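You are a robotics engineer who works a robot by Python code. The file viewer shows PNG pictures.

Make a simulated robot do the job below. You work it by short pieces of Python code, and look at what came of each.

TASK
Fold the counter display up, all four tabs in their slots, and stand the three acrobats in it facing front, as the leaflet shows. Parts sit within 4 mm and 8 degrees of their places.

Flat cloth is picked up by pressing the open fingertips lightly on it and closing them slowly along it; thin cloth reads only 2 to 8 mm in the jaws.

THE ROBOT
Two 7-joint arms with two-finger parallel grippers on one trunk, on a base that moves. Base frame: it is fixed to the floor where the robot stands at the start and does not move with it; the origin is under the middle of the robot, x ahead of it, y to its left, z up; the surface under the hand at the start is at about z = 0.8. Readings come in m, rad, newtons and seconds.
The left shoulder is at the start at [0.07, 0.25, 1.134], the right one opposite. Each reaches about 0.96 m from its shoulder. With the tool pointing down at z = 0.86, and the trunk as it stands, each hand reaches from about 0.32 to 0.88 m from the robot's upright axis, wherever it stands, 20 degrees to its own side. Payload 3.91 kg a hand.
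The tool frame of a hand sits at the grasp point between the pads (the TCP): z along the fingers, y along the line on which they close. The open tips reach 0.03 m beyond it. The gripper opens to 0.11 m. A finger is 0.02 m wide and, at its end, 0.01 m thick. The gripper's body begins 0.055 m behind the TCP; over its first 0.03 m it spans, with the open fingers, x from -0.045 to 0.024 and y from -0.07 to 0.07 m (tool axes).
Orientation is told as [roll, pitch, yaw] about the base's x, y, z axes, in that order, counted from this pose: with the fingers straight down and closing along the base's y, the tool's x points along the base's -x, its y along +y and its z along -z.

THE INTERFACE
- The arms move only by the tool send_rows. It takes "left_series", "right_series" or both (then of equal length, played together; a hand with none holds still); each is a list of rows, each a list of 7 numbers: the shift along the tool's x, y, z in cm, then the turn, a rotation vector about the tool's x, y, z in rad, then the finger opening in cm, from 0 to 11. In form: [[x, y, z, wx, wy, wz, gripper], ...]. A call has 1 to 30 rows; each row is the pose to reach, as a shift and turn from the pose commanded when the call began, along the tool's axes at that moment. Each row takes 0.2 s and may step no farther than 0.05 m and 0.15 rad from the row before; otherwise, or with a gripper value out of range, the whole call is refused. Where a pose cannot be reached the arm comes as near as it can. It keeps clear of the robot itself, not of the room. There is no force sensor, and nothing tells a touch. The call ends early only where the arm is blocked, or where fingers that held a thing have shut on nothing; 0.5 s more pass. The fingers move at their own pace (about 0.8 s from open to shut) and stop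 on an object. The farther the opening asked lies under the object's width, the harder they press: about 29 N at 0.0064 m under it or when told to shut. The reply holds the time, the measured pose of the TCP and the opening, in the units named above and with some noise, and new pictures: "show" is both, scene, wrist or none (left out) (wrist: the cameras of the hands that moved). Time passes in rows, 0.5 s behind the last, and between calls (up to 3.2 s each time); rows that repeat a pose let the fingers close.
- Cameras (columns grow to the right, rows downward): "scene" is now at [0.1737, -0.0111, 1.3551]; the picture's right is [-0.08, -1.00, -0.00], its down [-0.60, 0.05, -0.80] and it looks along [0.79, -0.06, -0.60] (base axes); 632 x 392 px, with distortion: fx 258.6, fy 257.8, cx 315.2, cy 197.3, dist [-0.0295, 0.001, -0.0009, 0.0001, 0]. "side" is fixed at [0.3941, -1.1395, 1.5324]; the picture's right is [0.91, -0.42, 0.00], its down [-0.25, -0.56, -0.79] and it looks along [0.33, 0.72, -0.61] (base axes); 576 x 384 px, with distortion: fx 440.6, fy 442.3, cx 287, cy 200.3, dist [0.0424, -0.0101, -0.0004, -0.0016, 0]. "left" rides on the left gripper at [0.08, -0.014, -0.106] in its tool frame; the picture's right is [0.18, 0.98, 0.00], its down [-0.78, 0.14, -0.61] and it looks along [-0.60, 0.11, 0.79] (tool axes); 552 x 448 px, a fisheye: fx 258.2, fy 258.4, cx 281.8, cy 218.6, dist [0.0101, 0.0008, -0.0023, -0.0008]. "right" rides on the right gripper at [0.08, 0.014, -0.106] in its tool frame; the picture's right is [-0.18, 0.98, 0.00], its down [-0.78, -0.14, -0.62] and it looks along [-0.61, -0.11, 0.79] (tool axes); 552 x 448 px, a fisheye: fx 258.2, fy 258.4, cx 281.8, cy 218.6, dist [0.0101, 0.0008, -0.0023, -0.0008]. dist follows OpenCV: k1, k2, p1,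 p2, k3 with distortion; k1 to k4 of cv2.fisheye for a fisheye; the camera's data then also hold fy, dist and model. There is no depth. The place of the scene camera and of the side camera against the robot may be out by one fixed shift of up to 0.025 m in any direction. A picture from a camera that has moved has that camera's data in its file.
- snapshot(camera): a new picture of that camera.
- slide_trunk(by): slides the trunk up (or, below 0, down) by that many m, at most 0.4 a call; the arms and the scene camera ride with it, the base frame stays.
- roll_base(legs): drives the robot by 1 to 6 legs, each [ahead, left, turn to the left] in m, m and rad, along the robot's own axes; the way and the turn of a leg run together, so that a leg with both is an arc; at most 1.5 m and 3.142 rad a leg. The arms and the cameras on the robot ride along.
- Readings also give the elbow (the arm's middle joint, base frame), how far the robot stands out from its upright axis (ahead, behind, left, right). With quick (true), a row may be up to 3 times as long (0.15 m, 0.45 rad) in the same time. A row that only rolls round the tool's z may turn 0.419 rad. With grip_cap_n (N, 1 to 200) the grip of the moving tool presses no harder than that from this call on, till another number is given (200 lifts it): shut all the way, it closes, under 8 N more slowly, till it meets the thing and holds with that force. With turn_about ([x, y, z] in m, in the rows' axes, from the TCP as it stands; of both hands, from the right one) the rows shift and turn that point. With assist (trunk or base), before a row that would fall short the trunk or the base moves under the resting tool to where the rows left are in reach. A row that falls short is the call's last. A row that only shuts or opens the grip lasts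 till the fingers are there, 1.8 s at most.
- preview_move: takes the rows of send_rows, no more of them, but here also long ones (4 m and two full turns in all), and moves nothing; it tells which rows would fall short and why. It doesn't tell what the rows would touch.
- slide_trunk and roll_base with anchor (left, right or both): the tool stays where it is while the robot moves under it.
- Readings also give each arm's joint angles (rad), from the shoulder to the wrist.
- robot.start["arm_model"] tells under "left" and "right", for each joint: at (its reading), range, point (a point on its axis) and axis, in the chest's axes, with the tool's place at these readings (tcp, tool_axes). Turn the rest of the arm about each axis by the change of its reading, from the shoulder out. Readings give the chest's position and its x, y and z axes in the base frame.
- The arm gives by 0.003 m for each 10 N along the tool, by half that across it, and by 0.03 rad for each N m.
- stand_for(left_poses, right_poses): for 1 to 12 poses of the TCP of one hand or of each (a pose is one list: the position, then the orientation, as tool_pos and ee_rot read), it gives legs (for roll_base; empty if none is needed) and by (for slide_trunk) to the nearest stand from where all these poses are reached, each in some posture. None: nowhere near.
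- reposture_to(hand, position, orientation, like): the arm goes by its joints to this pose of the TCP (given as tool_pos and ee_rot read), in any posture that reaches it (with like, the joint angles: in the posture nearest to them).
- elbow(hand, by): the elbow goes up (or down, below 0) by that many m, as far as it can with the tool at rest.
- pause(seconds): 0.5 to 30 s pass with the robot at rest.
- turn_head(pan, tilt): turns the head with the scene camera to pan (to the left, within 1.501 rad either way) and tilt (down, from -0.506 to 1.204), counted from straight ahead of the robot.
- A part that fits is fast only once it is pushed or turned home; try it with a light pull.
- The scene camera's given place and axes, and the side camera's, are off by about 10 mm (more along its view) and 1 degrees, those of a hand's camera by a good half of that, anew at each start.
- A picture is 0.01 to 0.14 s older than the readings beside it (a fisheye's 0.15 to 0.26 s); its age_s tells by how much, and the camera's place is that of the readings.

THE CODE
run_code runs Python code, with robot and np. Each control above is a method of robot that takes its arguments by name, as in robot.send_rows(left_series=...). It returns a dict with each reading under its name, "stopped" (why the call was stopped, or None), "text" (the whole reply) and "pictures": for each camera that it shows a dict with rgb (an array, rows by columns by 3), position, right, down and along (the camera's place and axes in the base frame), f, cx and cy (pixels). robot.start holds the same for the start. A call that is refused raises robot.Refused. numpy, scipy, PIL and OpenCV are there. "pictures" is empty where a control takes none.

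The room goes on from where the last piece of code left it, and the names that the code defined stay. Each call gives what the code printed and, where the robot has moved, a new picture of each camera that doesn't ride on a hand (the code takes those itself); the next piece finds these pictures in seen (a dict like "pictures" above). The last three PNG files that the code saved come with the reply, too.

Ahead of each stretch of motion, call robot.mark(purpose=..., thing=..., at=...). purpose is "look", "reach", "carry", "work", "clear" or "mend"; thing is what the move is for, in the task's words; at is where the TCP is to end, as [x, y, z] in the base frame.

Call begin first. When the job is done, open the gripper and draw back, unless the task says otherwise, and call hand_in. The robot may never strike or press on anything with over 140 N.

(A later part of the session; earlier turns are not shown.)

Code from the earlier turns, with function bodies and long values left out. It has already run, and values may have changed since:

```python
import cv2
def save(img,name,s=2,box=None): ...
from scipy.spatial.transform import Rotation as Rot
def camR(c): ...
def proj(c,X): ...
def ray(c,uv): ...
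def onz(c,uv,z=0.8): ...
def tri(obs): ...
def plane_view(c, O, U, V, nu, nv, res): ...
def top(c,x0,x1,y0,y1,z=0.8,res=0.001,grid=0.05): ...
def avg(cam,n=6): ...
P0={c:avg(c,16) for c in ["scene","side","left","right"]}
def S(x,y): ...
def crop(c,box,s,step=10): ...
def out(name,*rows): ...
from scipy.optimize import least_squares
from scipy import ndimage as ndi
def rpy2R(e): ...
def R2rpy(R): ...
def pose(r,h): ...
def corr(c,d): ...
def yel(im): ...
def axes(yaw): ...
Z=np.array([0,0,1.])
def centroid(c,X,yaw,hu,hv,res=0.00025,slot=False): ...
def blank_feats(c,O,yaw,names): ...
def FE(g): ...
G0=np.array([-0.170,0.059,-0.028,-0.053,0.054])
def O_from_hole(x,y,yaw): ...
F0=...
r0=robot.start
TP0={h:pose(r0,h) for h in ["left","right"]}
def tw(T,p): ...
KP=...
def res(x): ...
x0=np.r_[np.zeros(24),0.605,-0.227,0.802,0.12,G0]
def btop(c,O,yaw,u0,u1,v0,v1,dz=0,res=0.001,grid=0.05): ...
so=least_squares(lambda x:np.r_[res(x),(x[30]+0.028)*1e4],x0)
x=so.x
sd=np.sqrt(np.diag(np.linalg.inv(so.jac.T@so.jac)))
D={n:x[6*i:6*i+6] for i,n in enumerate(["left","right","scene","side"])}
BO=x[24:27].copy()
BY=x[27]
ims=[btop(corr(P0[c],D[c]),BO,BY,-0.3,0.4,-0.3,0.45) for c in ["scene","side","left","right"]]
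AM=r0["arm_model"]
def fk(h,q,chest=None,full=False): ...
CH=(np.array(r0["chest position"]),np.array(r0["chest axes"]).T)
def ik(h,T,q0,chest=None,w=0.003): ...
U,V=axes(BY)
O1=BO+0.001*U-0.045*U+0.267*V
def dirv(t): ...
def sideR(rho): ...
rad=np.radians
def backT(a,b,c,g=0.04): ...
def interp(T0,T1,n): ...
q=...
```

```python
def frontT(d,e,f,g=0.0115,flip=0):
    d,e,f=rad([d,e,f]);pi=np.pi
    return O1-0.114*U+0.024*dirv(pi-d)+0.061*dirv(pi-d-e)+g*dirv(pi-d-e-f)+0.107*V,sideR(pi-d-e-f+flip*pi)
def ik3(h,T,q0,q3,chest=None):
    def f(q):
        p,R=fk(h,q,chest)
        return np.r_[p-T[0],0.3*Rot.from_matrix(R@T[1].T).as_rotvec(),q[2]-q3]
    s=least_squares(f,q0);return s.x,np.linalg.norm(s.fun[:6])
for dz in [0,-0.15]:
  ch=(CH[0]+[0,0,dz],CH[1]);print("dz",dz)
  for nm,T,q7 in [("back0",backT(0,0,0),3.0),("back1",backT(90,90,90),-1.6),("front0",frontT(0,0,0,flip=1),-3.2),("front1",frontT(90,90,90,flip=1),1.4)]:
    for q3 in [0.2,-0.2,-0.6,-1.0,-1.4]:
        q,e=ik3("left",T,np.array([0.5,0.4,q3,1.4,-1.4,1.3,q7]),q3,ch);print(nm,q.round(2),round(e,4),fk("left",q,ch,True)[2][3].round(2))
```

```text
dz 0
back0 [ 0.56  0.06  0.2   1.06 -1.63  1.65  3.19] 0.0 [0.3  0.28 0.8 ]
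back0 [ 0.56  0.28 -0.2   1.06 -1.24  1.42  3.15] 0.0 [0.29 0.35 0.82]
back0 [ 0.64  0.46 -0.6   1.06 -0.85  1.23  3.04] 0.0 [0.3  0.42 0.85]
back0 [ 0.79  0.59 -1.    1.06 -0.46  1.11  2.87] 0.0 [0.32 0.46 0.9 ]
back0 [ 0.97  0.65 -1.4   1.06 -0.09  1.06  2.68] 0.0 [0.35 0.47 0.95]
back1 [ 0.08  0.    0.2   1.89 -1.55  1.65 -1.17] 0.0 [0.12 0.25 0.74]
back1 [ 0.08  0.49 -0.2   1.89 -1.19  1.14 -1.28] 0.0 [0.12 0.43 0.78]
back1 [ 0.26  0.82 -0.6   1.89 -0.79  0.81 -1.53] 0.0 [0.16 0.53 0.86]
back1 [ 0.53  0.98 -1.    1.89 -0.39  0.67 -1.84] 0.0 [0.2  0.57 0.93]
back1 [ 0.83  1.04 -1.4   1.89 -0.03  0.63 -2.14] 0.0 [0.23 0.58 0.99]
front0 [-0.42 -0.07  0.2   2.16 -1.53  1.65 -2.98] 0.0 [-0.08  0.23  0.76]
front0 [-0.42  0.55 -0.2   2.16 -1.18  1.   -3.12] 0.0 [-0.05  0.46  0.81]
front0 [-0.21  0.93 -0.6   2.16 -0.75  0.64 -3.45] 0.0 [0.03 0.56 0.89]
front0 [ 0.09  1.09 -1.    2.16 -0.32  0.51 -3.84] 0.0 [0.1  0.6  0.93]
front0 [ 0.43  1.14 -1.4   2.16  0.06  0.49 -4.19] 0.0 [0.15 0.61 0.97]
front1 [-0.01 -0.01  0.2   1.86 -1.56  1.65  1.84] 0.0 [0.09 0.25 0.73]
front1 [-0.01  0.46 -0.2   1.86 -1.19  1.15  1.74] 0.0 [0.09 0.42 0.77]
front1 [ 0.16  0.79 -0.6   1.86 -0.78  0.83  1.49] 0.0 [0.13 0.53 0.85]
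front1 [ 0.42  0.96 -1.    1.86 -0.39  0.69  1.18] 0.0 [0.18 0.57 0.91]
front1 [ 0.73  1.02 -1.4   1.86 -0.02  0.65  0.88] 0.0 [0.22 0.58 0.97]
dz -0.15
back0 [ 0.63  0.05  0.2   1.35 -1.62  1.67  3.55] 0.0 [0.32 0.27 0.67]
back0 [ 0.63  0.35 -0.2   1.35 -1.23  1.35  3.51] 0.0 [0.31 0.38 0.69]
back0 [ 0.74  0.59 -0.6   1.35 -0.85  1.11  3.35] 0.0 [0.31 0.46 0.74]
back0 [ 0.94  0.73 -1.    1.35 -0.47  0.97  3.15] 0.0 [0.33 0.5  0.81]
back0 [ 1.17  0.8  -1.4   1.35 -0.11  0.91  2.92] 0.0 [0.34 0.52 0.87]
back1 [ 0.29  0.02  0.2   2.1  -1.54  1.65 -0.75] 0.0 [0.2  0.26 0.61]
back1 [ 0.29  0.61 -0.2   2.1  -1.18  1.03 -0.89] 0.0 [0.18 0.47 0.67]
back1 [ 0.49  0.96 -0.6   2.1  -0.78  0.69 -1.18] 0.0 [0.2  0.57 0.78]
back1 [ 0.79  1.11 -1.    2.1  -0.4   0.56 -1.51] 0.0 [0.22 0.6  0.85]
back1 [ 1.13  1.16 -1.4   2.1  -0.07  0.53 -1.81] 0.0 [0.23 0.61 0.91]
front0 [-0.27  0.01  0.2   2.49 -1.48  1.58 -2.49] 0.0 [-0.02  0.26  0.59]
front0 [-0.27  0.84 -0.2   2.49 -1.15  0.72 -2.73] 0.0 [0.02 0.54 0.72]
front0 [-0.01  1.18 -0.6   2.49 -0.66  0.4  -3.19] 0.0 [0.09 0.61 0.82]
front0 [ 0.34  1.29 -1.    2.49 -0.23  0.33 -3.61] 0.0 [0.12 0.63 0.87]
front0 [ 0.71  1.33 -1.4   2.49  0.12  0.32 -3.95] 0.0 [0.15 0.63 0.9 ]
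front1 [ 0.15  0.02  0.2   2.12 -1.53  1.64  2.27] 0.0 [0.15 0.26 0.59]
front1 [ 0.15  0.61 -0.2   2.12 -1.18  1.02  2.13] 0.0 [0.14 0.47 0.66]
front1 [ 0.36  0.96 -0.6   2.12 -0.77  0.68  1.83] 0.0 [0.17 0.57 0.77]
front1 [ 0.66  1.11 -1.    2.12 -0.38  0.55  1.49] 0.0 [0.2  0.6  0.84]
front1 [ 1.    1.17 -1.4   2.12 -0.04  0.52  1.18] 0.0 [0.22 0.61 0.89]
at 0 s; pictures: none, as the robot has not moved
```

```python
from scipy.interpolate import PchipInterpolator, CubicSpline
CMD={h:(TP0[h][0].copy(),rpy2R([0,0,-0.002])) for h in TP0};GR={"left":11,"right":11}
LOG=[];last=r0
def rows(h,path):
    p0,Rc=CMD[h]
    return [list(map(float,np.r_[Rc.T@(p-p0)*100,Rot.from_matrix(Rc.T@R).as_rotvec(),g])) for p,R,g in path]
def steps(h,path):
    L=[CMD[h]]+[(p,R) for p,R,g in path]
    return max(np.linalg.norm(b[0]-a[0]) for a,b in zip(L,L[1:])),max(Rot.from_matrix(a[1].T@b[1]).magnitude() for a,b in zip(L,L[1:]))
def report(r):
    global CH,last
    last=r;CH=(np.array(r["chest position"]),np.array(r["chest axes"]).T)
    print("t",r["t"],"stopped",r["stopped"],"chest",r["chest position"])
    for h in CMD:
        p,R=pose(r,h)
        print(h,p,"err uvz mm",(np.array([U,V,Z])@(p-CMD[h][0])*1000).round(1),"rot",(np.array([U,V,Z])@Rot.from_matrix(R@CMD[h][1].T).as_rotvec()).round(3),"open",r[h+"_opening"],"q",r[h+"_joint angles"])
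def move(left=None,right=None,**kw):
    a={h+"_series":rows(h,p) for h,p in (("left",left),("right",right)) if p is not None}
    r=robot.send_rows(**a,**kw)
    for h,p in (("left",left),("right",right)):
        if p is not None: CMD[h]=(p[-1][0].copy(),p[-1][1].copy());GR[h]=p[-1][2]
    report(r)
    if r["stopped"]: print(r["text"])
    return r
def prev(left=None,right=None):
    a={h+"_series":rows(h,p) for h,p in (("left",left),("right",right)) if p is not None}
    r=robot.preview_move(**a);print(r["text"]);return r
def snap():
    S={c:robot.snapshot(camera=c)["pictures"][c] for c in ["scene","side","left","right"]}
    S["r"]=last;S["cmd"]=dict(CMD);LOG.append(S);return S
def ease(n,a=0.25):
    t=np.arange(1,n+1)/n;v=1/(1-a)
    return np.where(t<a,v*t*t/(2*a),np.where(t>1-a,1-v*(1-t)**2/(2*a),v*(t-a/2)))
def bez(Pts,s):
    Pts=[np.array(p,float) for p in Pts]
    while len(Pts)>1: Pts=[a+(b-a)*s for a,b in zip(Pts,Pts[1:])]
    return Pts[0]
def line(T0,T1,n,g0,g1=None,via=(),a=0.3):
    g1=g0 if g1 is None else g1
    rv=Rot.from_matrix(T1[1]@T0[1].T).as_rotvec()
    return [(bez([T0[0],*via,T1[0]],s),Rot.from_rotvec(rv*s).as_matrix()@T0[1],g0+(g1-g0)*s) for s in ease(n,a)]
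def rot(ax,t): return Rot.from_rotvec(np.array(ax)*t).as_matrix()
RH=rot(V,-rad(20))@rpy2R([0,0,BY]);print(RH)
def holdT(O,h): return O-0.080*U+h*Z-RH@np.array([0.01,0,0.03]),RH
MOUNT={h:(TP0[h][1].T@(P0[h]["position"]-TP0[h][0]),TP0[h][1].T@camR(P0[h]).T) for h in TP0}
def camat(h,T):
    c=dict(P0[h]);c["position"]=tw(T,MOUNT[h][0]);c["right"],c["down"],c["along"]=(T[1]@MOUNT[h][1]).T;return corr(c,D[h])
c=camat("right",holdT(BO,0));im=cv2.resize(P0["right"]["rgb"],None,fx=2,fy=2)
def draw(im,c,Xs,s=2,col=(255,0,0),off=(0,0),n=12):
    Xs=np.array(Xs);X=np.vstack([np.linspace(a,b,n) for a,b in zip(Xs,Xs[1:])])
    p=((proj(c,X)-off+0.5)*s-0.5)*16
    cv2.polylines(im,[p.astype(np.int32)],False,col,1,cv2.LINE_AA,4)
for sg in (1,-1):
    for u in (-0.028,-0.0524): draw(im,c,[BO+u*U+sg*0.038*V,BO+u*U+sg*0.072*V])
draw(im,c,[BO-0.028*U+0.095*V+0.01*Z,BO-0.028*U-0.095*V+0.01*Z],col=(0,0,255))
out("a.png",im)
# left path through joint space
Tpre=(backT(0,0,0)[0]+0.05*V,sideR(0))
qa=np.array(r0["left_joint angles"]);qb,_=ik3("left",Tpre,np.array([0.9,.65,-1.3,1.06,-.1,1.06,2.7]),-1.35);print(qb)
def jpath(h,qa,qb,Ta,Tb,ss,g0,g1):
    A=fk(h,qa);B=fk(h,qb);o=[]
    ea=Rot.from_matrix(Ta[1]@A[1].T).as_rotvec();eb=Rot.from_matrix(Tb[1]@B[1].T).as_rotvec()
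    for s in ss:
        p,R=fk(h,qa+(qb-qa)*s)
        o.append((p+(1-s)*(Ta[0]-A[0])+s*(Tb[0]-B[0]),(Rot.from_rotvec((1-s)*ea+s*eb)*Rot.from_matrix(R)).as_matrix(),g0+(g1-g0)*s))
    return o
LP=jpath("left",qa,qb,CMD["left"],Tpre,ease(40,0.08),11,3)
LP=[(bez([CMD["left"][0],[0.60,0.2,1.04],Tpre[0]+[-0.03,0.06,0.03],Tpre[0]],s),R,g) for (p,R,g),s in zip(LP,ease(40,0.08))]
print(steps("left",LP));print(np.array([p for p,R,g in LP[::3]]))
prev(left=LP[3::4]+[(*backT(*abc),0) for abc in [(0,0,0),(10,20,15),(20,40,30),(30,60,45),(40,75,65),(55,90,80),(90,90,90)]])
RP=line(CMD["right"],holdT(BO,0.03),14,11,via=[holdT(BO,0.16)[0]]);print(steps("right",RP))
prev(right=RP+[(*holdT(BO,0),11),(*holdT(O1,0),11)])
```

```text
[[-0.9329 -0.1203  0.3395]
 [-0.113   0.9927  0.0411]
 [-0.342   0.     -0.9397]]
[ 0.9469  0.706  -1.35    1.038  -0.122   1.146   2.6981]
(np.float64(0.017633702162414243), 0.1672901905237786)
[[ 0.5535 -0.0249  1.04  ]
 [ 0.5621  0.0148  1.0374]
 [ 0.5737  0.0623  1.0277]
 [ 0.5852  0.1038  1.0119]
 [ 0.5965  0.1391  0.9913]
 [ 0.6077  0.1686  0.9671]
 [ 0.6187  0.1921  0.9407]
 [ 0.6293  0.2099  0.9132]
 [ 0.6395  0.222   0.886 ]
 [ 0.6493  0.2285  0.8603]
 [ 0.6586  0.2296  0.8374]
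 [ 0.6672  0.2252  0.8185]
 [ 0.6752  0.2156  0.8049]
 [ 0.6788  0.2093  0.8007]]
left hand would fall short: row 6, 7, 8, 9, 10, 11, 12, 13, 14, 15, 16 (row 6: joint 7 at its end (1 is at the shoulder); short by 0.016 m and 2.025 rad; another posture of the arm reaches the last pose; with assist the robot looks for a place from which the rows are in reach)
(np.float64(0.030946834107694336), 0.037730419633793484)
every row is in reach
at 0 s; pictures: scene, side, a.png
```

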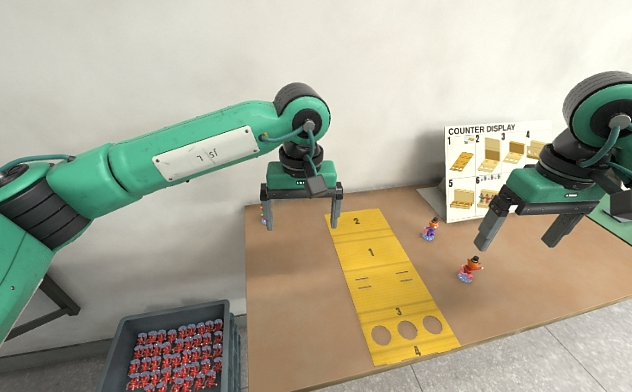

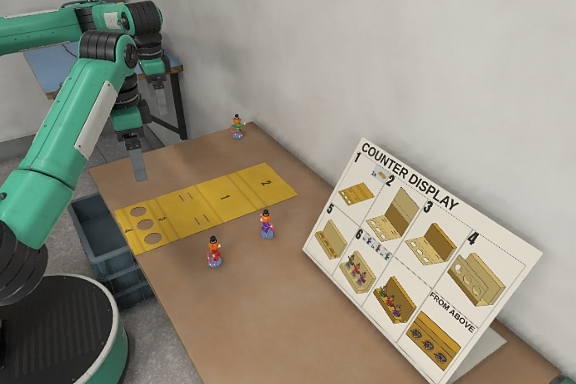

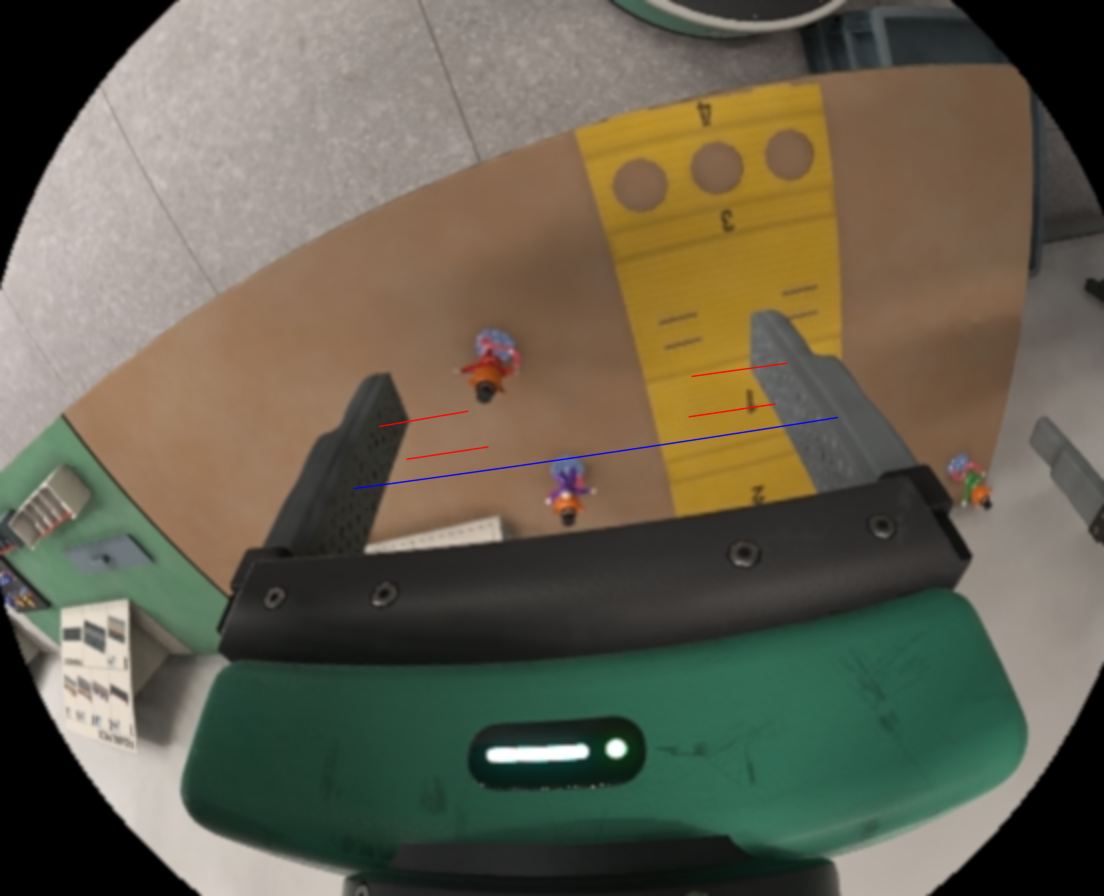

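```python
def rows(h,path):
    p0,Rc=CMD[h];o=[];pv=np.zeros(3)
    for p,R,g in path:
        w=Rot.from_matrix(Rc.T@R).as_rotvec();n=np.linalg.norm(w)
        if n>1e-6:
            w2=w*(1-2*np.pi/n)
            if np.linalg.norm(w2-pv)<np.linalg.norm(w-pv): w=w2
        pv=w;o.append(list(map(float,np.r_[Rc.T@(p-p0)*100,w,g])))
    return o
pp=LP[1::2]+[(*backT(*abc),0) for abc in [(0,0,0),(10,20,15),(20,40,30),(30,60,45),(40,75,65),(55,90,80),(90,90,90)]]
print(np.array(rows("left",pp))[:,3:6].round(2).tolist())
r=prev(left=pp);print({k:v for k,v in r.items() if k!="pictures"})
```

```text
[[0.01, 0.03, -0.09], [0.04, 0.14, -0.34], [0.05, 0.26, -0.62], [0.04, 0.39, -0.91], [-0.01, 0.53, -1.19], [-0.08, 0.66, -1.48], [-0.19, 0.8, -1.75], [-0.33, 0.94, -2.02], [-0.51, 1.08, -2.27], [-0.74, 1.21, -2.5], [-1.03, 1.33, -2.69], [-1.38, 1.44, -2.84], [-1.8, 1.52, -2.92], [-2.3, 1.56, -2.9], [-2.87, 1.54, -2.73], [-3.5, 1.42, -2.37], [-4.09, 1.19, -1.75], [-4.54, 0.83, -0.9], [-4.7, 0.44, -0.02], [-4.69, 0.29, 0.29], [-4.69, 0.29, 0.29], [-3.94, 1.92, -1.43], [-2.35, 2.66, -2.35], [-0.91, 2.65, -2.52], [0.14, 2.28, -2.28], [0.85, 1.75, -1.84], [1.3, 1.15, -1.3]]
every row is in reach
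{'stopped': None, 'text': 'every row is in reach', 'every row is in reach': ''}
at 0 s; pictures: scene, side
```

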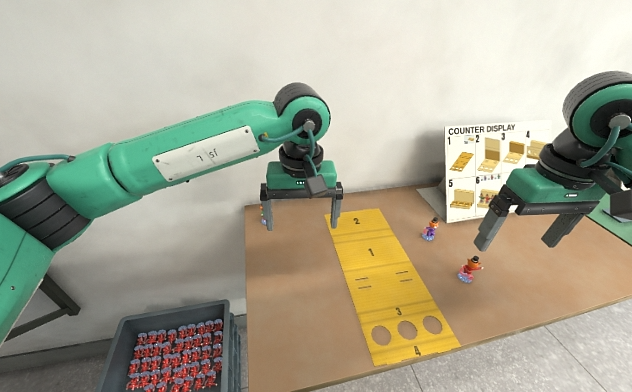

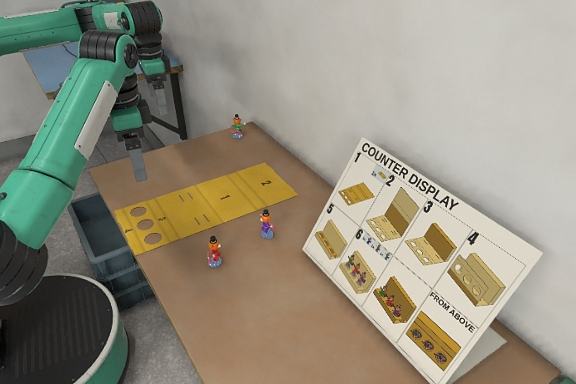

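```python
L0=CMD["left"]
def leftway(ss,Tend):
    Lp=jpath("left",qa,qb,L0,Tend,ss,11,3)
    return [(bez([L0[0],[0.60,0.2,1.04],Tpre[0]+[-0.03,0.06,0.03],Tend[0]],s),R,g) for (p,R,g),s in zip(Lp,ss)]
n=21
LP=leftway(0.44*ease(n,0.1),Tpre)
RP=line(CMD["right"],holdT(BO,0.03),n,11,via=[holdT(BO,0.16)[0]])
print(steps("left",LP),steps("right",RP))
robot.mark(purpose="reach",thing="counter display",at=list(holdT(BO,0)[0]))
r=move(LP,RP)
S1=snap()
save(S1["right"]["rgb"],"a.png",2.5);save(S1["left"]["rgb"],"b.png",2)
```

```text
(np.float64(0.015510597731940972), 0.14023832337088946) (np.float64(0.020785962193593584), 0.02515361308919568)
t 5.5 stopped None chest [0.0053, -0.0007, 1.1333]
left [0.6118 0.1846 0.9524] err uvz mm [-2.3  1.6  0.9] rot [-0.003 -0.     0.002] open 0.0768 q [1.415, 0.658, -1.468, 1.246, -0.785, 1.702, -0.056]
right [ 0.5246 -0.2363  0.8651] err uvz mm [-0.8  0.2  2.8] rot [-0.001  0.005  0.   ] open 0.1099 q [1.148, 0.99, -1.337, 2.168, -2.129, 1.421, -2.094]
at 5 s; pictures: scene, side, a.png, b.png
```

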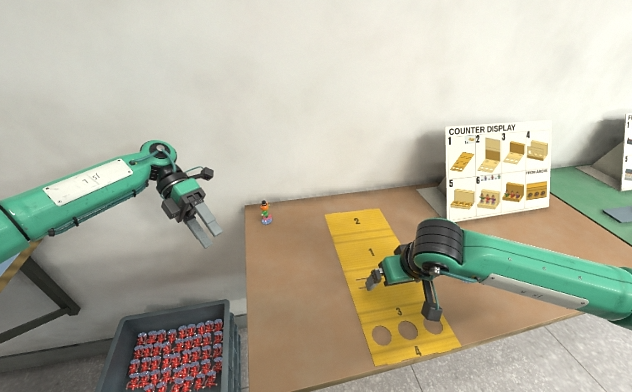

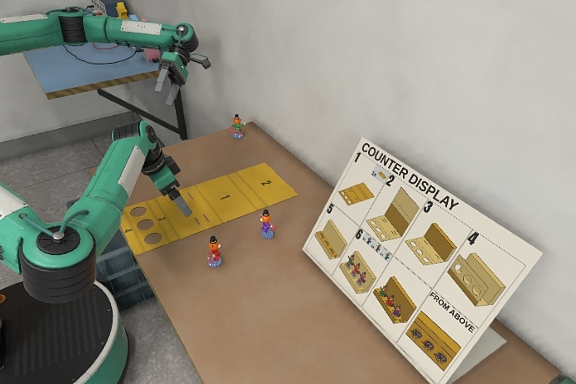

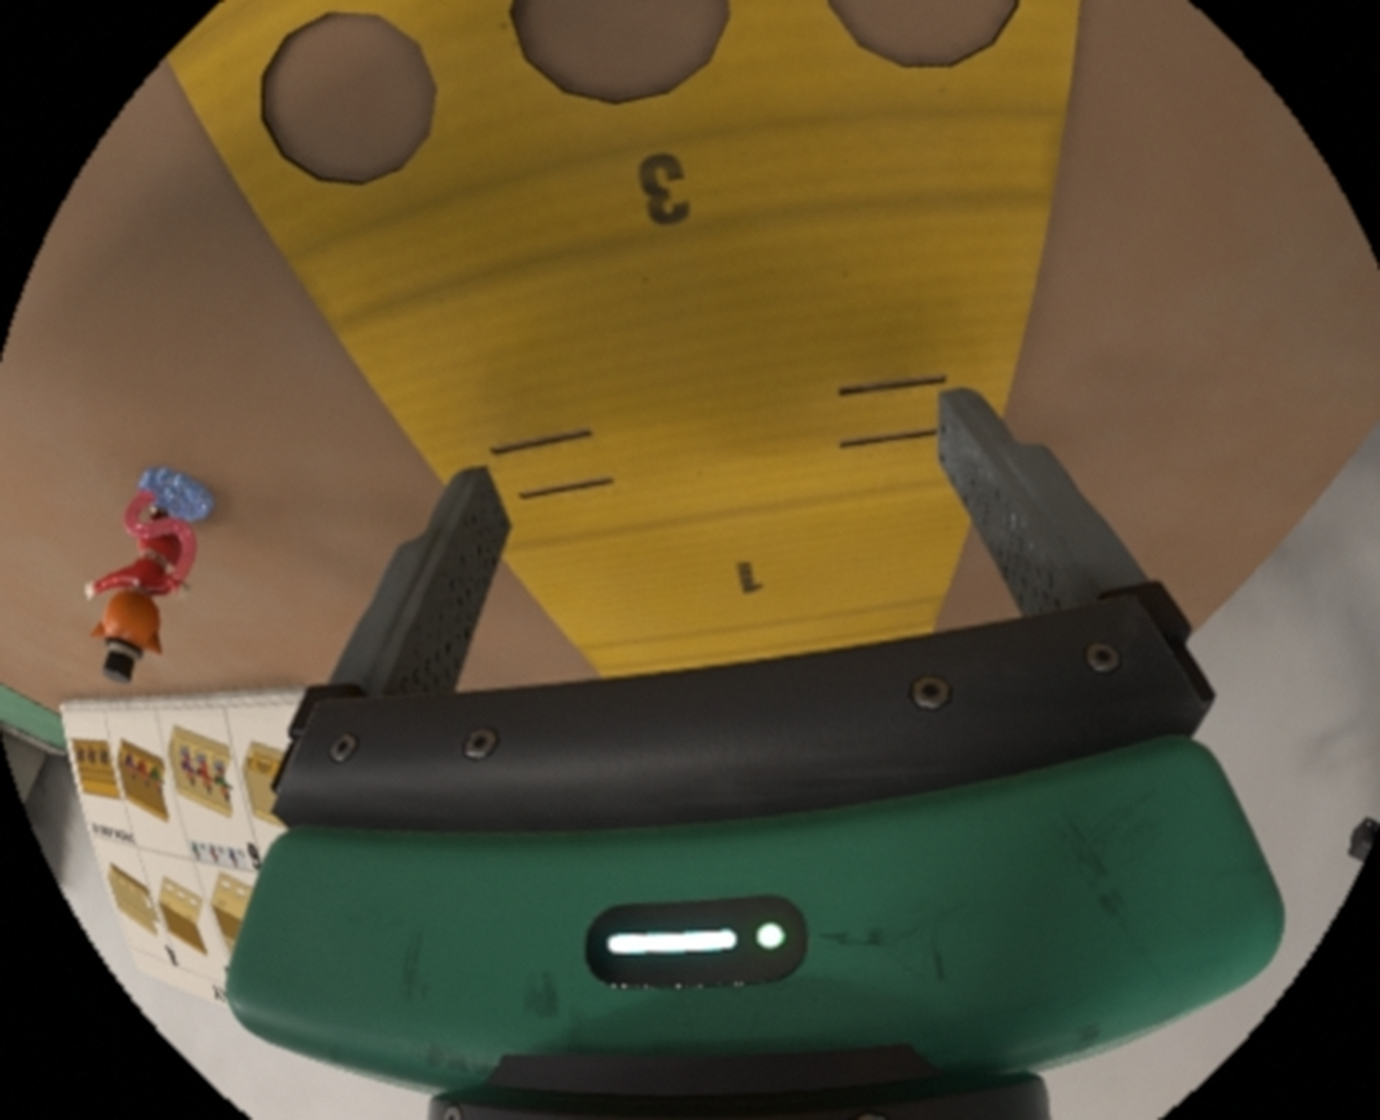

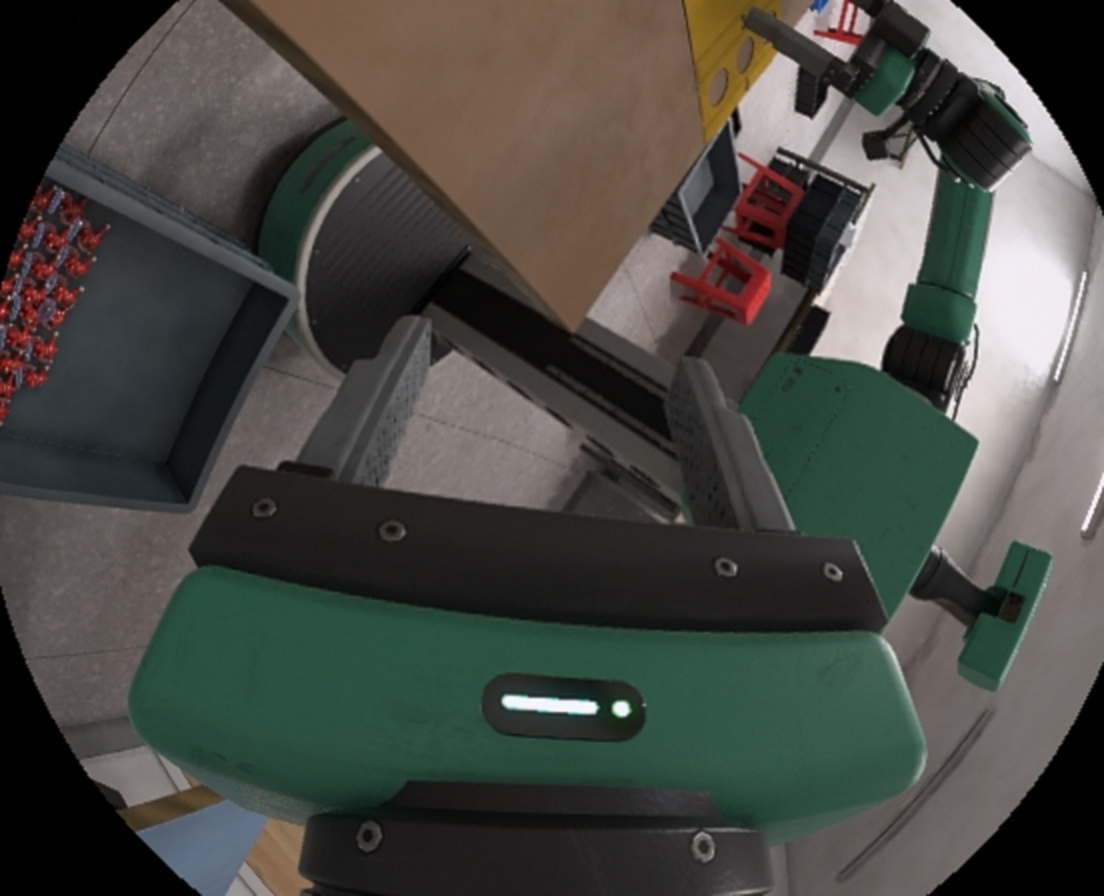

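```python
def toolfromcam(h,c):
    Rc=camR(c).T;Uu,_,Vt=np.linalg.svd(Rc@MOUNT[h][1].T);R=Uu@Vt
    return c["position"]-R@MOUNT[h][0],R
for i in range(3):
    s_=robot.snapshot(camera="right");c=s_["pictures"]["right"];print(s_["text"],c["age_s"],toolfromcam("right",c)[0],c["along"],np.abs(c["rgb"].astype(int)-S1["right"]["rgb"]).mean())
def CC(S,n): return corr(S[n],D[n])
out("a.png",[btop(CC(S1,"right"),BO,BY,-0.23,0.24,-0.11,0.11,res=0.0003,grid=0.01),btop(CC(S1,"scene"),BO,BY,-0.23,0.24,-0.11,0.11,res=0.0003,grid=0.01)])
out("b.png",[crop(S1["right"],(190,160,260,210),10),crop(S1["right"],(325,140,395,190),10)],[crop(S1["right"],(90,0,230,80),10)])
out("c.png",[crop(S1["left"],(260,140,310,190),10),crop(S1["left"],(335,0,410,80),10)])
```

```text
taken 0.2 [ 0.5262 -0.2363  0.8639] [ 0.8438 -0.0077 -0.5366] 9.76418677751898
taken 0.2 [ 0.5262 -0.2363  0.8639] [ 0.8438 -0.0077 -0.5366] 2.4950814678226365
taken 0.2 [ 0.5262 -0.2363  0.8639] [ 0.8438 -0.0077 -0.5366] 2.151826151656315
at 5 s; pictures: a.png, b.png, c.png
```

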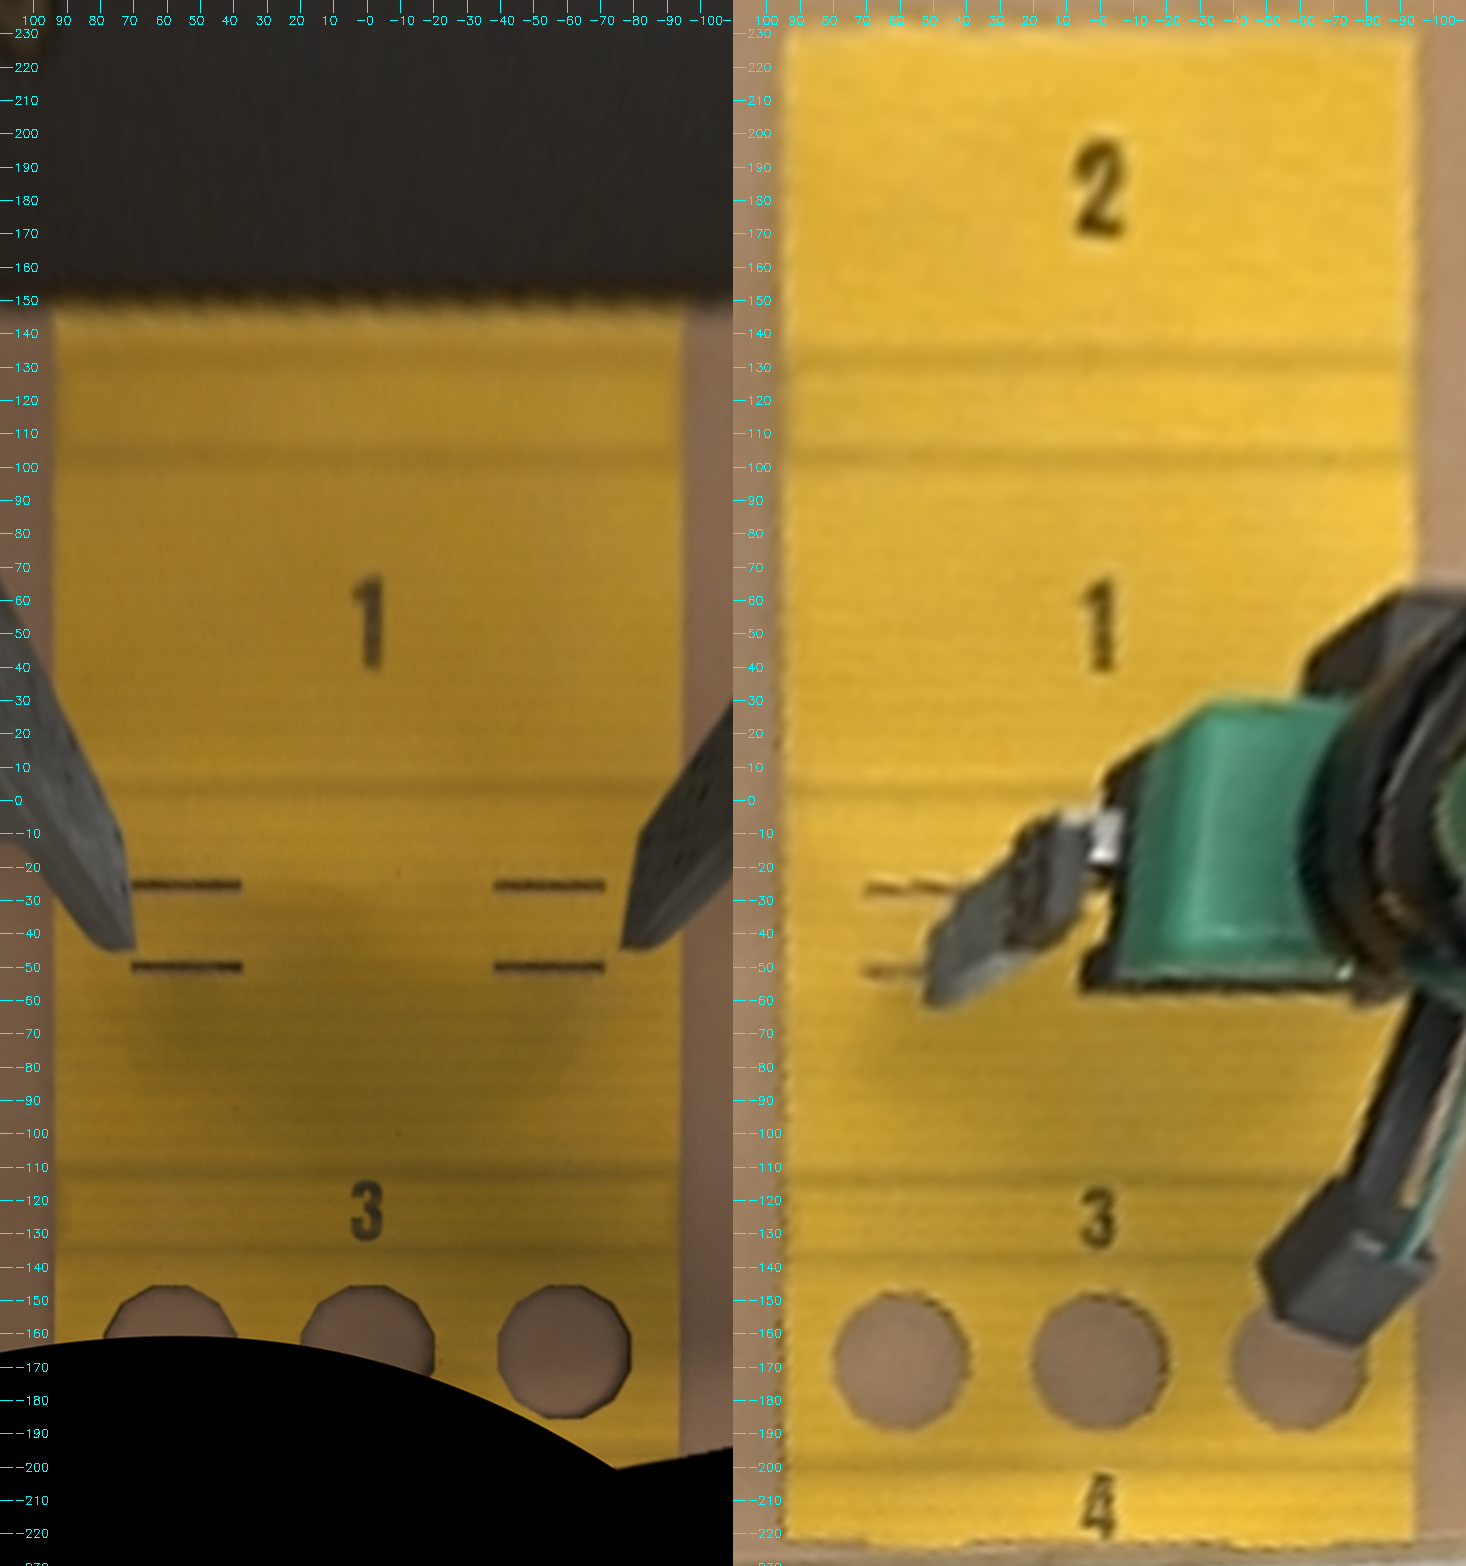

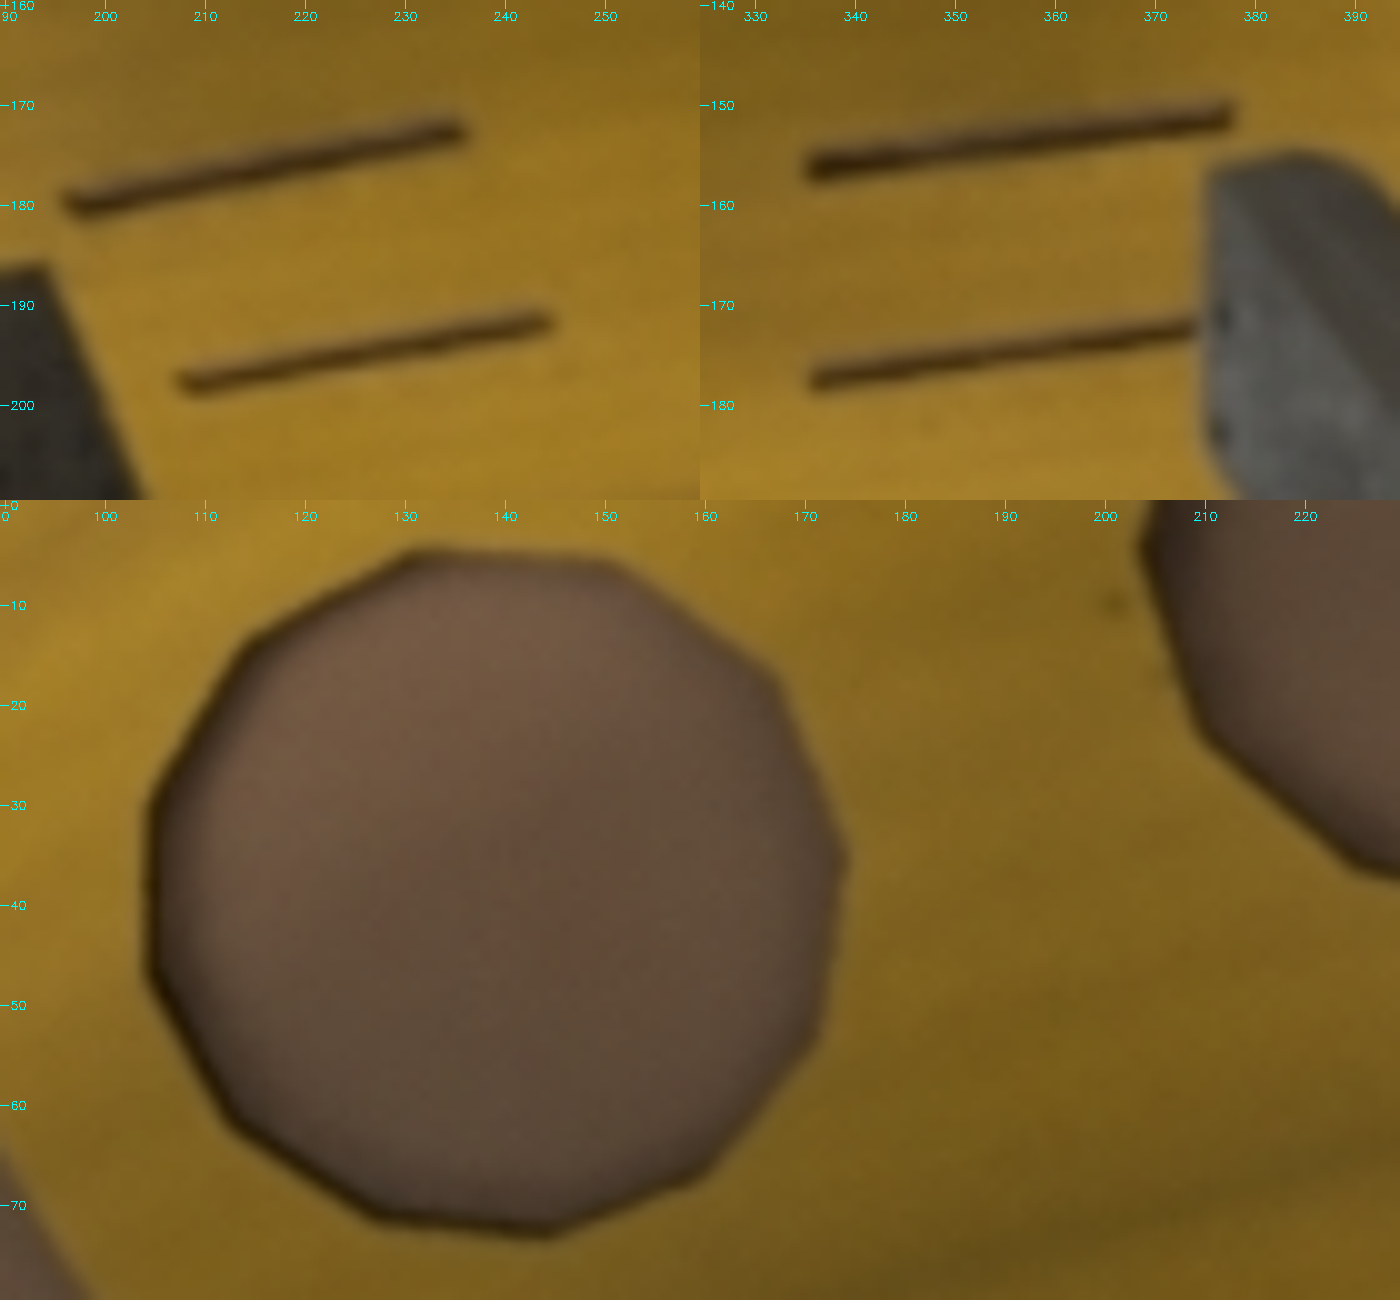

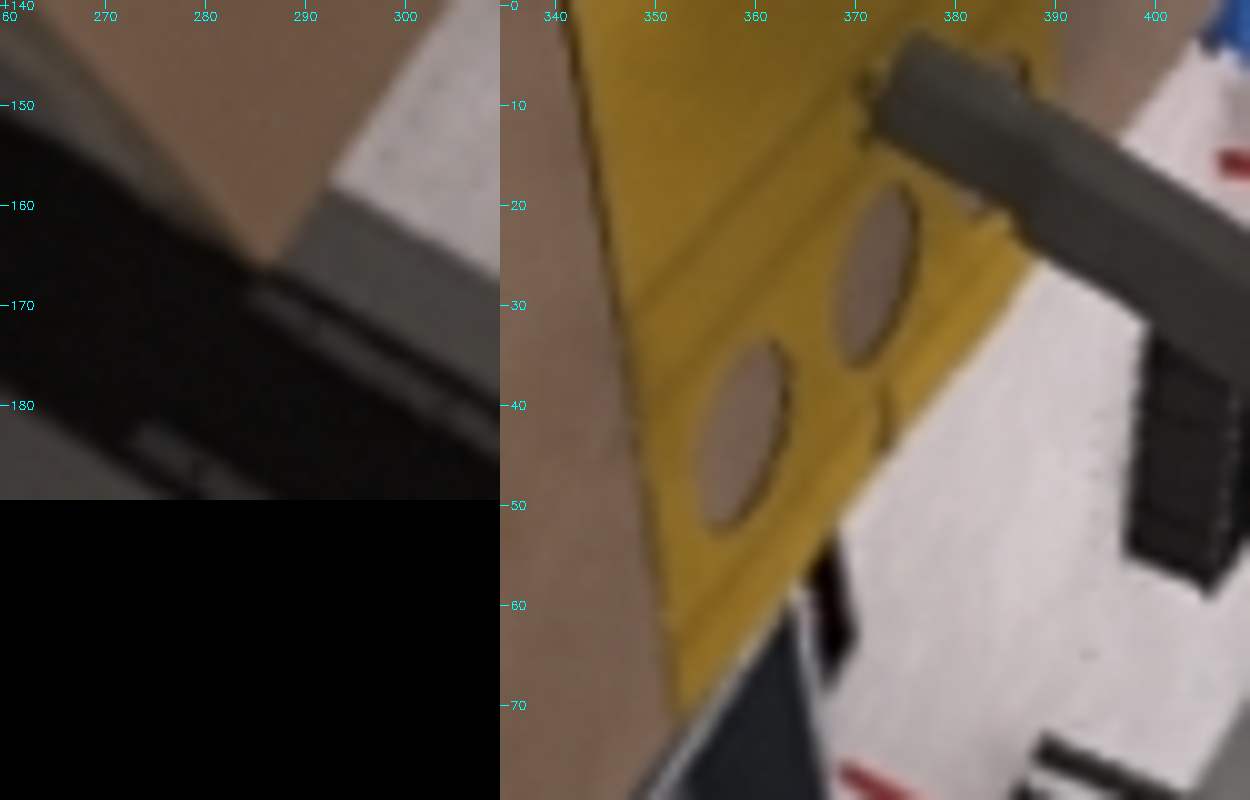

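```python
for c in ["scene","side","left","right"]: S1[c]=avg(c,8)
P0["r"]=r0;LOG.insert(0,P0)
def remount():
    for h,sg in (("left",-1),("right",1)):
        Rs=Rot.from_matrix([pose(S["r"],h)[1].T@camR(S[h]).T for S in LOG]);Rm=Rs.mean().as_matrix()
        ps=np.array([Rm@camR(S[h])@(S[h]["position"]-pose(S["r"],h)[0]) for S in LOG])
        n=len(ps);pm=(ps.sum(0)+10*np.array([0.080,sg*0.0143,-0.106]))/(n+10)
        print(h,ps.mean(0),ps.std(0),(Rs*Rs.mean().inv()).as_rotvec().std(0));MOUNT[h]=(pm,Rm)
remount()
def yl(im): im=im.astype(float);return im[...,0]+im[...,1]-2*im[...,2]
def prof(c,X,N,T,hn,ht,res=0.0001):
    n=int(2*hn/res)+1;m=15
    s=np.linspace(-hn,hn,n);t=np.linspace(-ht,ht,m)
    Q=X+s[None,:,None]*N+t[:,None,None]*T
    p=proj(c,Q.reshape(-1,3))
    im=np.stack([ndi.map_coordinates(c["rgb"][...,k].astype(float),[p[:,1],p[:,0]],order=1) for k in range(3)],-1).reshape(m,n,3)
    return s,im.mean(0)
def pxs(c,X,N,T):
    a=proj(c,[X,X+1e-3*N,X+1e-3*T]);t=a[2]-a[0];t/=np.linalg.norm(t);d=a[1]-a[0]
    return 1e-3/abs(d[0]*t[1]-d[1]*t[0])
def m_edge(c,X,N,T,ht=0.01,f=yl,w=3.5,mn=25):
    px=pxs(c,X,N,T)
    for it in range(4):
        s,p=prof(c,X,N,T,w*px+(0.002 if it==0 else 0),ht);y=f(p);k=max(len(s)//8,1)
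        a,b=y[:k].mean(),y[-k:].mean()
        if abs(a-b)<mn: return None
        X=X+N*(s[0]+(s[-1]-s[0])*np.clip(((y-b)/(a-b)-0.2)/0.6,0,1).mean())
    return X,px
def m_line(c,X,N,T,ht=0.012,f=lambda p:p[...,:2].sum(-1)):
    px=pxs(c,X,N,T)
    for it in range(4):
        s,p=prof(c,X,N,T,0.005+1.5*px,ht);y=f(p);k=len(s)//8
        y=np.interp(s,[s[k//2],s[-k//2]],[y[:k].mean(),y[-k:].mean()])-y
        if y.max()<=0: return None
        w=np.clip(y/y.max()-0.35,0,0.45);X=X+N*(w@s/w.sum())
    return X,px
GN=["B","C","far","Dd","E","F","near","s1","s2","hw","hu","hs","si","so"]
G=dict(A=0.,B=0.100,C=0.130,far=0.229,Dd=-0.115,E=-0.138,F=-0.200,near=-0.2225,s1=-0.029,s2=-0.0535,hw=0.095,hu=-0.169,hs=0.0597,si=0.038,so=0.072)
OB=[] # (S, cam, state, kind(u/v), param, sign, pixel, sigma m)
def addobs(S,n,st,O,yaw,spec,verbose=False):
    c=CC(S,n);U,V=axes(yaw)
    for kind,key,ts in spec:
        for t in ts:
            t=t/1000
            if kind=="cr": m=m_line(c,O+G[key]*U+t*V,U,V);a=("u",key,1);sg=0.25;s0=0.0004
            elif kind=="sl": m=m_line(c,O+G[key]*U+t*V,U,V,0.008,yl);a=("u",key,1);sg=0.2;s0=0.0001
            elif kind=="end": m=m_edge(c,O+G[key]*U+t*V,U,V);a=("u",key,1);sg=0.3;s0=0.0002
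            elif kind=="side": m=m_edge(c,O+t*U+key*G["hw"]*V,V,U);a=("v","hw",key);sg=0.3;s0=0.0002
            elif kind=="si": m=m_edge(c,O+G[key]*U+np.sign(t)*G["si"]*V,V,U,0.0006);a=("v","si",np.sign(t));sg=0.3;s0=0.0002
            elif kind=="hole":
                X=centroid(c,O+G["hu"]*U+np.sign(t)*G["hs"]*V,yaw,0.027,0.027);p=proj(c,X)[0]
                OB.append((S,n,st,"u","hu",1,p,0.15*pxs(c,X,U,V)));OB.append((S,n,st,"v","hs",np.sign(t),p,0.15*pxs(c,X,V,U)));continue
            if m is None: print("none",n,kind,key,t);continue
            OB.append((S,n,st,*a,proj(c,m[0])[0],np.hypot(sg*m[1],s0)))
BO=BO+0.001*U
T4=[-75,-35,35,75]
full=[("cr",k,T4) for k in ["A","B","C","Dd","E","F"]]+[("sl","s1",[-55,55]),("sl","s2",[-55,55]),("end","far",[-22,0,22]),("end","near",[-24,24]),("side",1,[-200,-140,-80,-20,40,100,160,210]),("side",-1,[-200,-140,-80,-20,40,160,210]),("hole",0,[-1,0,1])]
addobs(P0,"scene",0,BO,BY,full);addobs(P0,"side",0,BO,BY,full)
addobs(P0,"left",0,BO,BY,[("cr",k,T4) for k in ["A","Dd","E"]]+[("cr","B",[-70,-30,78]),("cr","C",[-70,70]),("sl","s1",[-55,55]),("sl","s2",[-55,55]),("side",1,[-140,-80,-20,40,100,160,210]),("side",-1,[-190,-140,-80,-20,40,100,150]),("hole",0,[-1])])
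addobs(P0,"right",0,BO,BY,[("cr",k,T4) for k in ["F","Dd","E"]]+[("cr",k,[-75,-30]) for k in "ABC"]+[("sl","s1",[-55,60]),("sl","s2",[-55,55]),("end","near",[-24,24]),("side",1,[-200,-140,-80,-20]),("side",-1,[-200,-140,-80,-20,40,100,170]),("hole",0,[-1,0,1])])
addobs(S1,"right",0,BO+0.002*U,BY,[("cr",k,[-70,-30,30,65]) for k in ["A","B","C","Dd","E"]]+[("sl","s1",[-55,55]),("sl","s2",[-55,55]),("si","s1",[-1,1]),("si","s2",[-1,1]),("side",1,[-145,-100,-40,70,120]),("side",-1,[-180,-140,-80,-40,40,100]),("hole",0,[-1])])
addobs(S1,"left",0,BO,BY,[("cr",k,[70,40]) for k in ["Dd","E","F"]]+[("side",1,[-200,-150,-100,-70]),("hole",0,[1,0])])
# finger corners in the hand cameras (tool frame) and in the fixed ones
FP=[]
for h,pts in {"left":[(189.2,156.2),(190.1,182.5),(362.3,182.3),(354.3,206.5)],"right":[(194.3,185.6),(204.3,209.8),(374.8,156.0),(374.5,183.0)]}.items():
    for p,uv in zip([(0.01,-0.055,0.03),(-0.01,-0.055,0.03),(0.01,0.055,0.03),(-0.01,0.055,0.03)],pts): FP.append((P0,h,h,p,uv,0.5))
FP+=[(P0,"scene","right",(-0.01,-0.055,0.03),(540.3,238.2),0.6),(P0,"scene","left",(0.01,-0.06,0.03),(333.3,228.0),0.6),(P0,"scene","left",(0.01,0.06,0.03),(269.3,230.3),0.6),(P0,"side","right",(0,-0.064,0.029),(141.7,180.6),0.7),(P0,"side","left",(0,-0.064,0.029),(163.4,114.3),0.7)]
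ST=[np.r_[BO[:2],BY]];ZT=0.801;CN=["left","right","scene","side"]
def BA(zprior=None):
    global ZT
    grp={}
    for o in OB: grp.setdefault((id(o[0]),o[1],o[2]),[]).append(o)
    def f(x):
        Dd={n:x[6*i:6*i+6] for i,n in enumerate(CN)};z=x[24];g=dict(zip(GN,x[25:25+len(GN)]));g["A"]=0;st=x[25+len(GN):].reshape(-1,3);R=[]
        for L in grp.values():
            S,n,k=L[0][:3];X=onz(corr(S[n],Dd[n]),[o[6] for o in L],z)-[*st[k][:2],z];u,v=axes(st[k][2])
            R+=[((Xi@(u if o[3]=="u" else v))-o[5]*g[o[4]])/o[7] for Xi,o in zip(X,L)]
        for S,n,h,p,uv,s in FP: R+=list((proj(corr(S[n],Dd[n]),tw(toolfromcam(h,S[h]),p))[0]-uv)/s)
        for n in Dd: R+=list(Dd[n][:3]/(0.004 if n in CN[:2] else 0.02))+list(Dd[n][3:]/(0.008 if n in CN[:2] else 0.015))
        if zprior: R.append((z-zprior[0])/zprior[1])
        return np.array(R)
    x0=np.r_[np.concatenate([D[n] for n in CN]),ZT,[G[k] for k in GN],np.concatenate(ST)]
    so=least_squares(f,x0,loss="soft_l1",f_scale=1.5,x_scale=0.001);x=so.x;sd=np.sqrt(np.diag(np.linalg.pinv(so.jac.T@so.jac)))
    for i,n in enumerate(CN): D[n]=x[6*i:6*i+6];print(n,D[n],sd[6*i:6*i+6])
    ZT=x[24];print("z top",ZT,sd[24])
    for i,k in enumerate(GN): G[k]=x[25+i]
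    print({k:round(float(v)*1000,2) for k,v in G.items()})
    ST[:]=list(x[25+len(GN):].reshape(-1,3));print(ST,sd[25+len(GN):])
    i=0
    for L in grp.values():
        e=so.fun[i:i+len(L)];i+=len(L);print(L[0][1],L[0][2],len(L),"rms",np.sqrt((e**2).mean()).round(2),[(o[4],round(float(v),1)) for o,v in zip(L,e) if abs(v)>2.2])
    print(so.fun[i:i+2*len(FP)].round(1))
BA()
```

```text
left [ 0.0794 -0.0135 -0.1065] [0.001  0.0005 0.001 ] [0.0005 0.0014 0.0011]
right [ 0.0795  0.0131 -0.1068] [0.0005 0.0001 0.0008] [0.0005 0.0004 0.0002]
none right side -1 -0.04
left [ 0.0055  0.0029 -0.0045 -0.0041 -0.0126  0.0069] [0.0005 0.0003 0.0006 0.0012 0.0016 0.0011]
right [-0.0035  0.0001  0.0025 -0.0061  0.0137  0.0094] [0.0004 0.0003 0.0005 0.001  0.0015 0.0012]
scene [ 0.0054 -0.0112  0.0151 -0.002   0.0147 -0.018 ] [0.0019 0.0015 0.0009 0.002  0.0028 0.0018]
side [ 0.0143 -0.0014 -0.0205 -0.0077  0.0118 -0.0023] [0.003  0.0027 0.0019 0.0021 0.0025 0.0018]
z top 0.8026077714682889 0.00027613306660689255
{'A': 0.0, 'B': 99.51, 'C': 129.15, 'far': 228.13, 'Dd': -115.91, 'E': -139.63, 'F': -201.52, 'near': -224.77, 's1': -29.67, 's2': -54.13, 'hw': 94.53, 'hu': -170.43, 'hs': 59.64, 'si': 37.72, 'so': 123.48}
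[array([ 0.6074, -0.2263,  0.1151])] [0.0004 0.0002 0.0015]
scene 0 54 rms 0.5 []
side 0 54 rms 0.47 [('hu', 2.3)]
left 0 37 rms 0.72 [('hu', 3.0)]
right 0 41 rms 0.72 []
right 0 40 rms 12.19 [('E', 2.3), ('E', 2.5), ('E', 2.5), ('si', -2.8), ('si', -2.2), ('si', -2.8), ('hw', -6.1), ('hw', -4.7), ('hu', -62.0), ('hs', 44.5)]
left 0 14 rms 3.34 [('hu', 10.0), ('hs', -6.0)]
[ 1.8 -0.5  1.2  1.6 -1.3 -1.4 -4.3 -0.5 -0.3  0.2  1.   2.3 -3.9  0.  -4.   3.   0.4 -0.4 -0.7  0.7  0.2  0.8  0.3 -0.2  0.4  0.3]
at 5 s; pictures: none, as the robot has not moved
```

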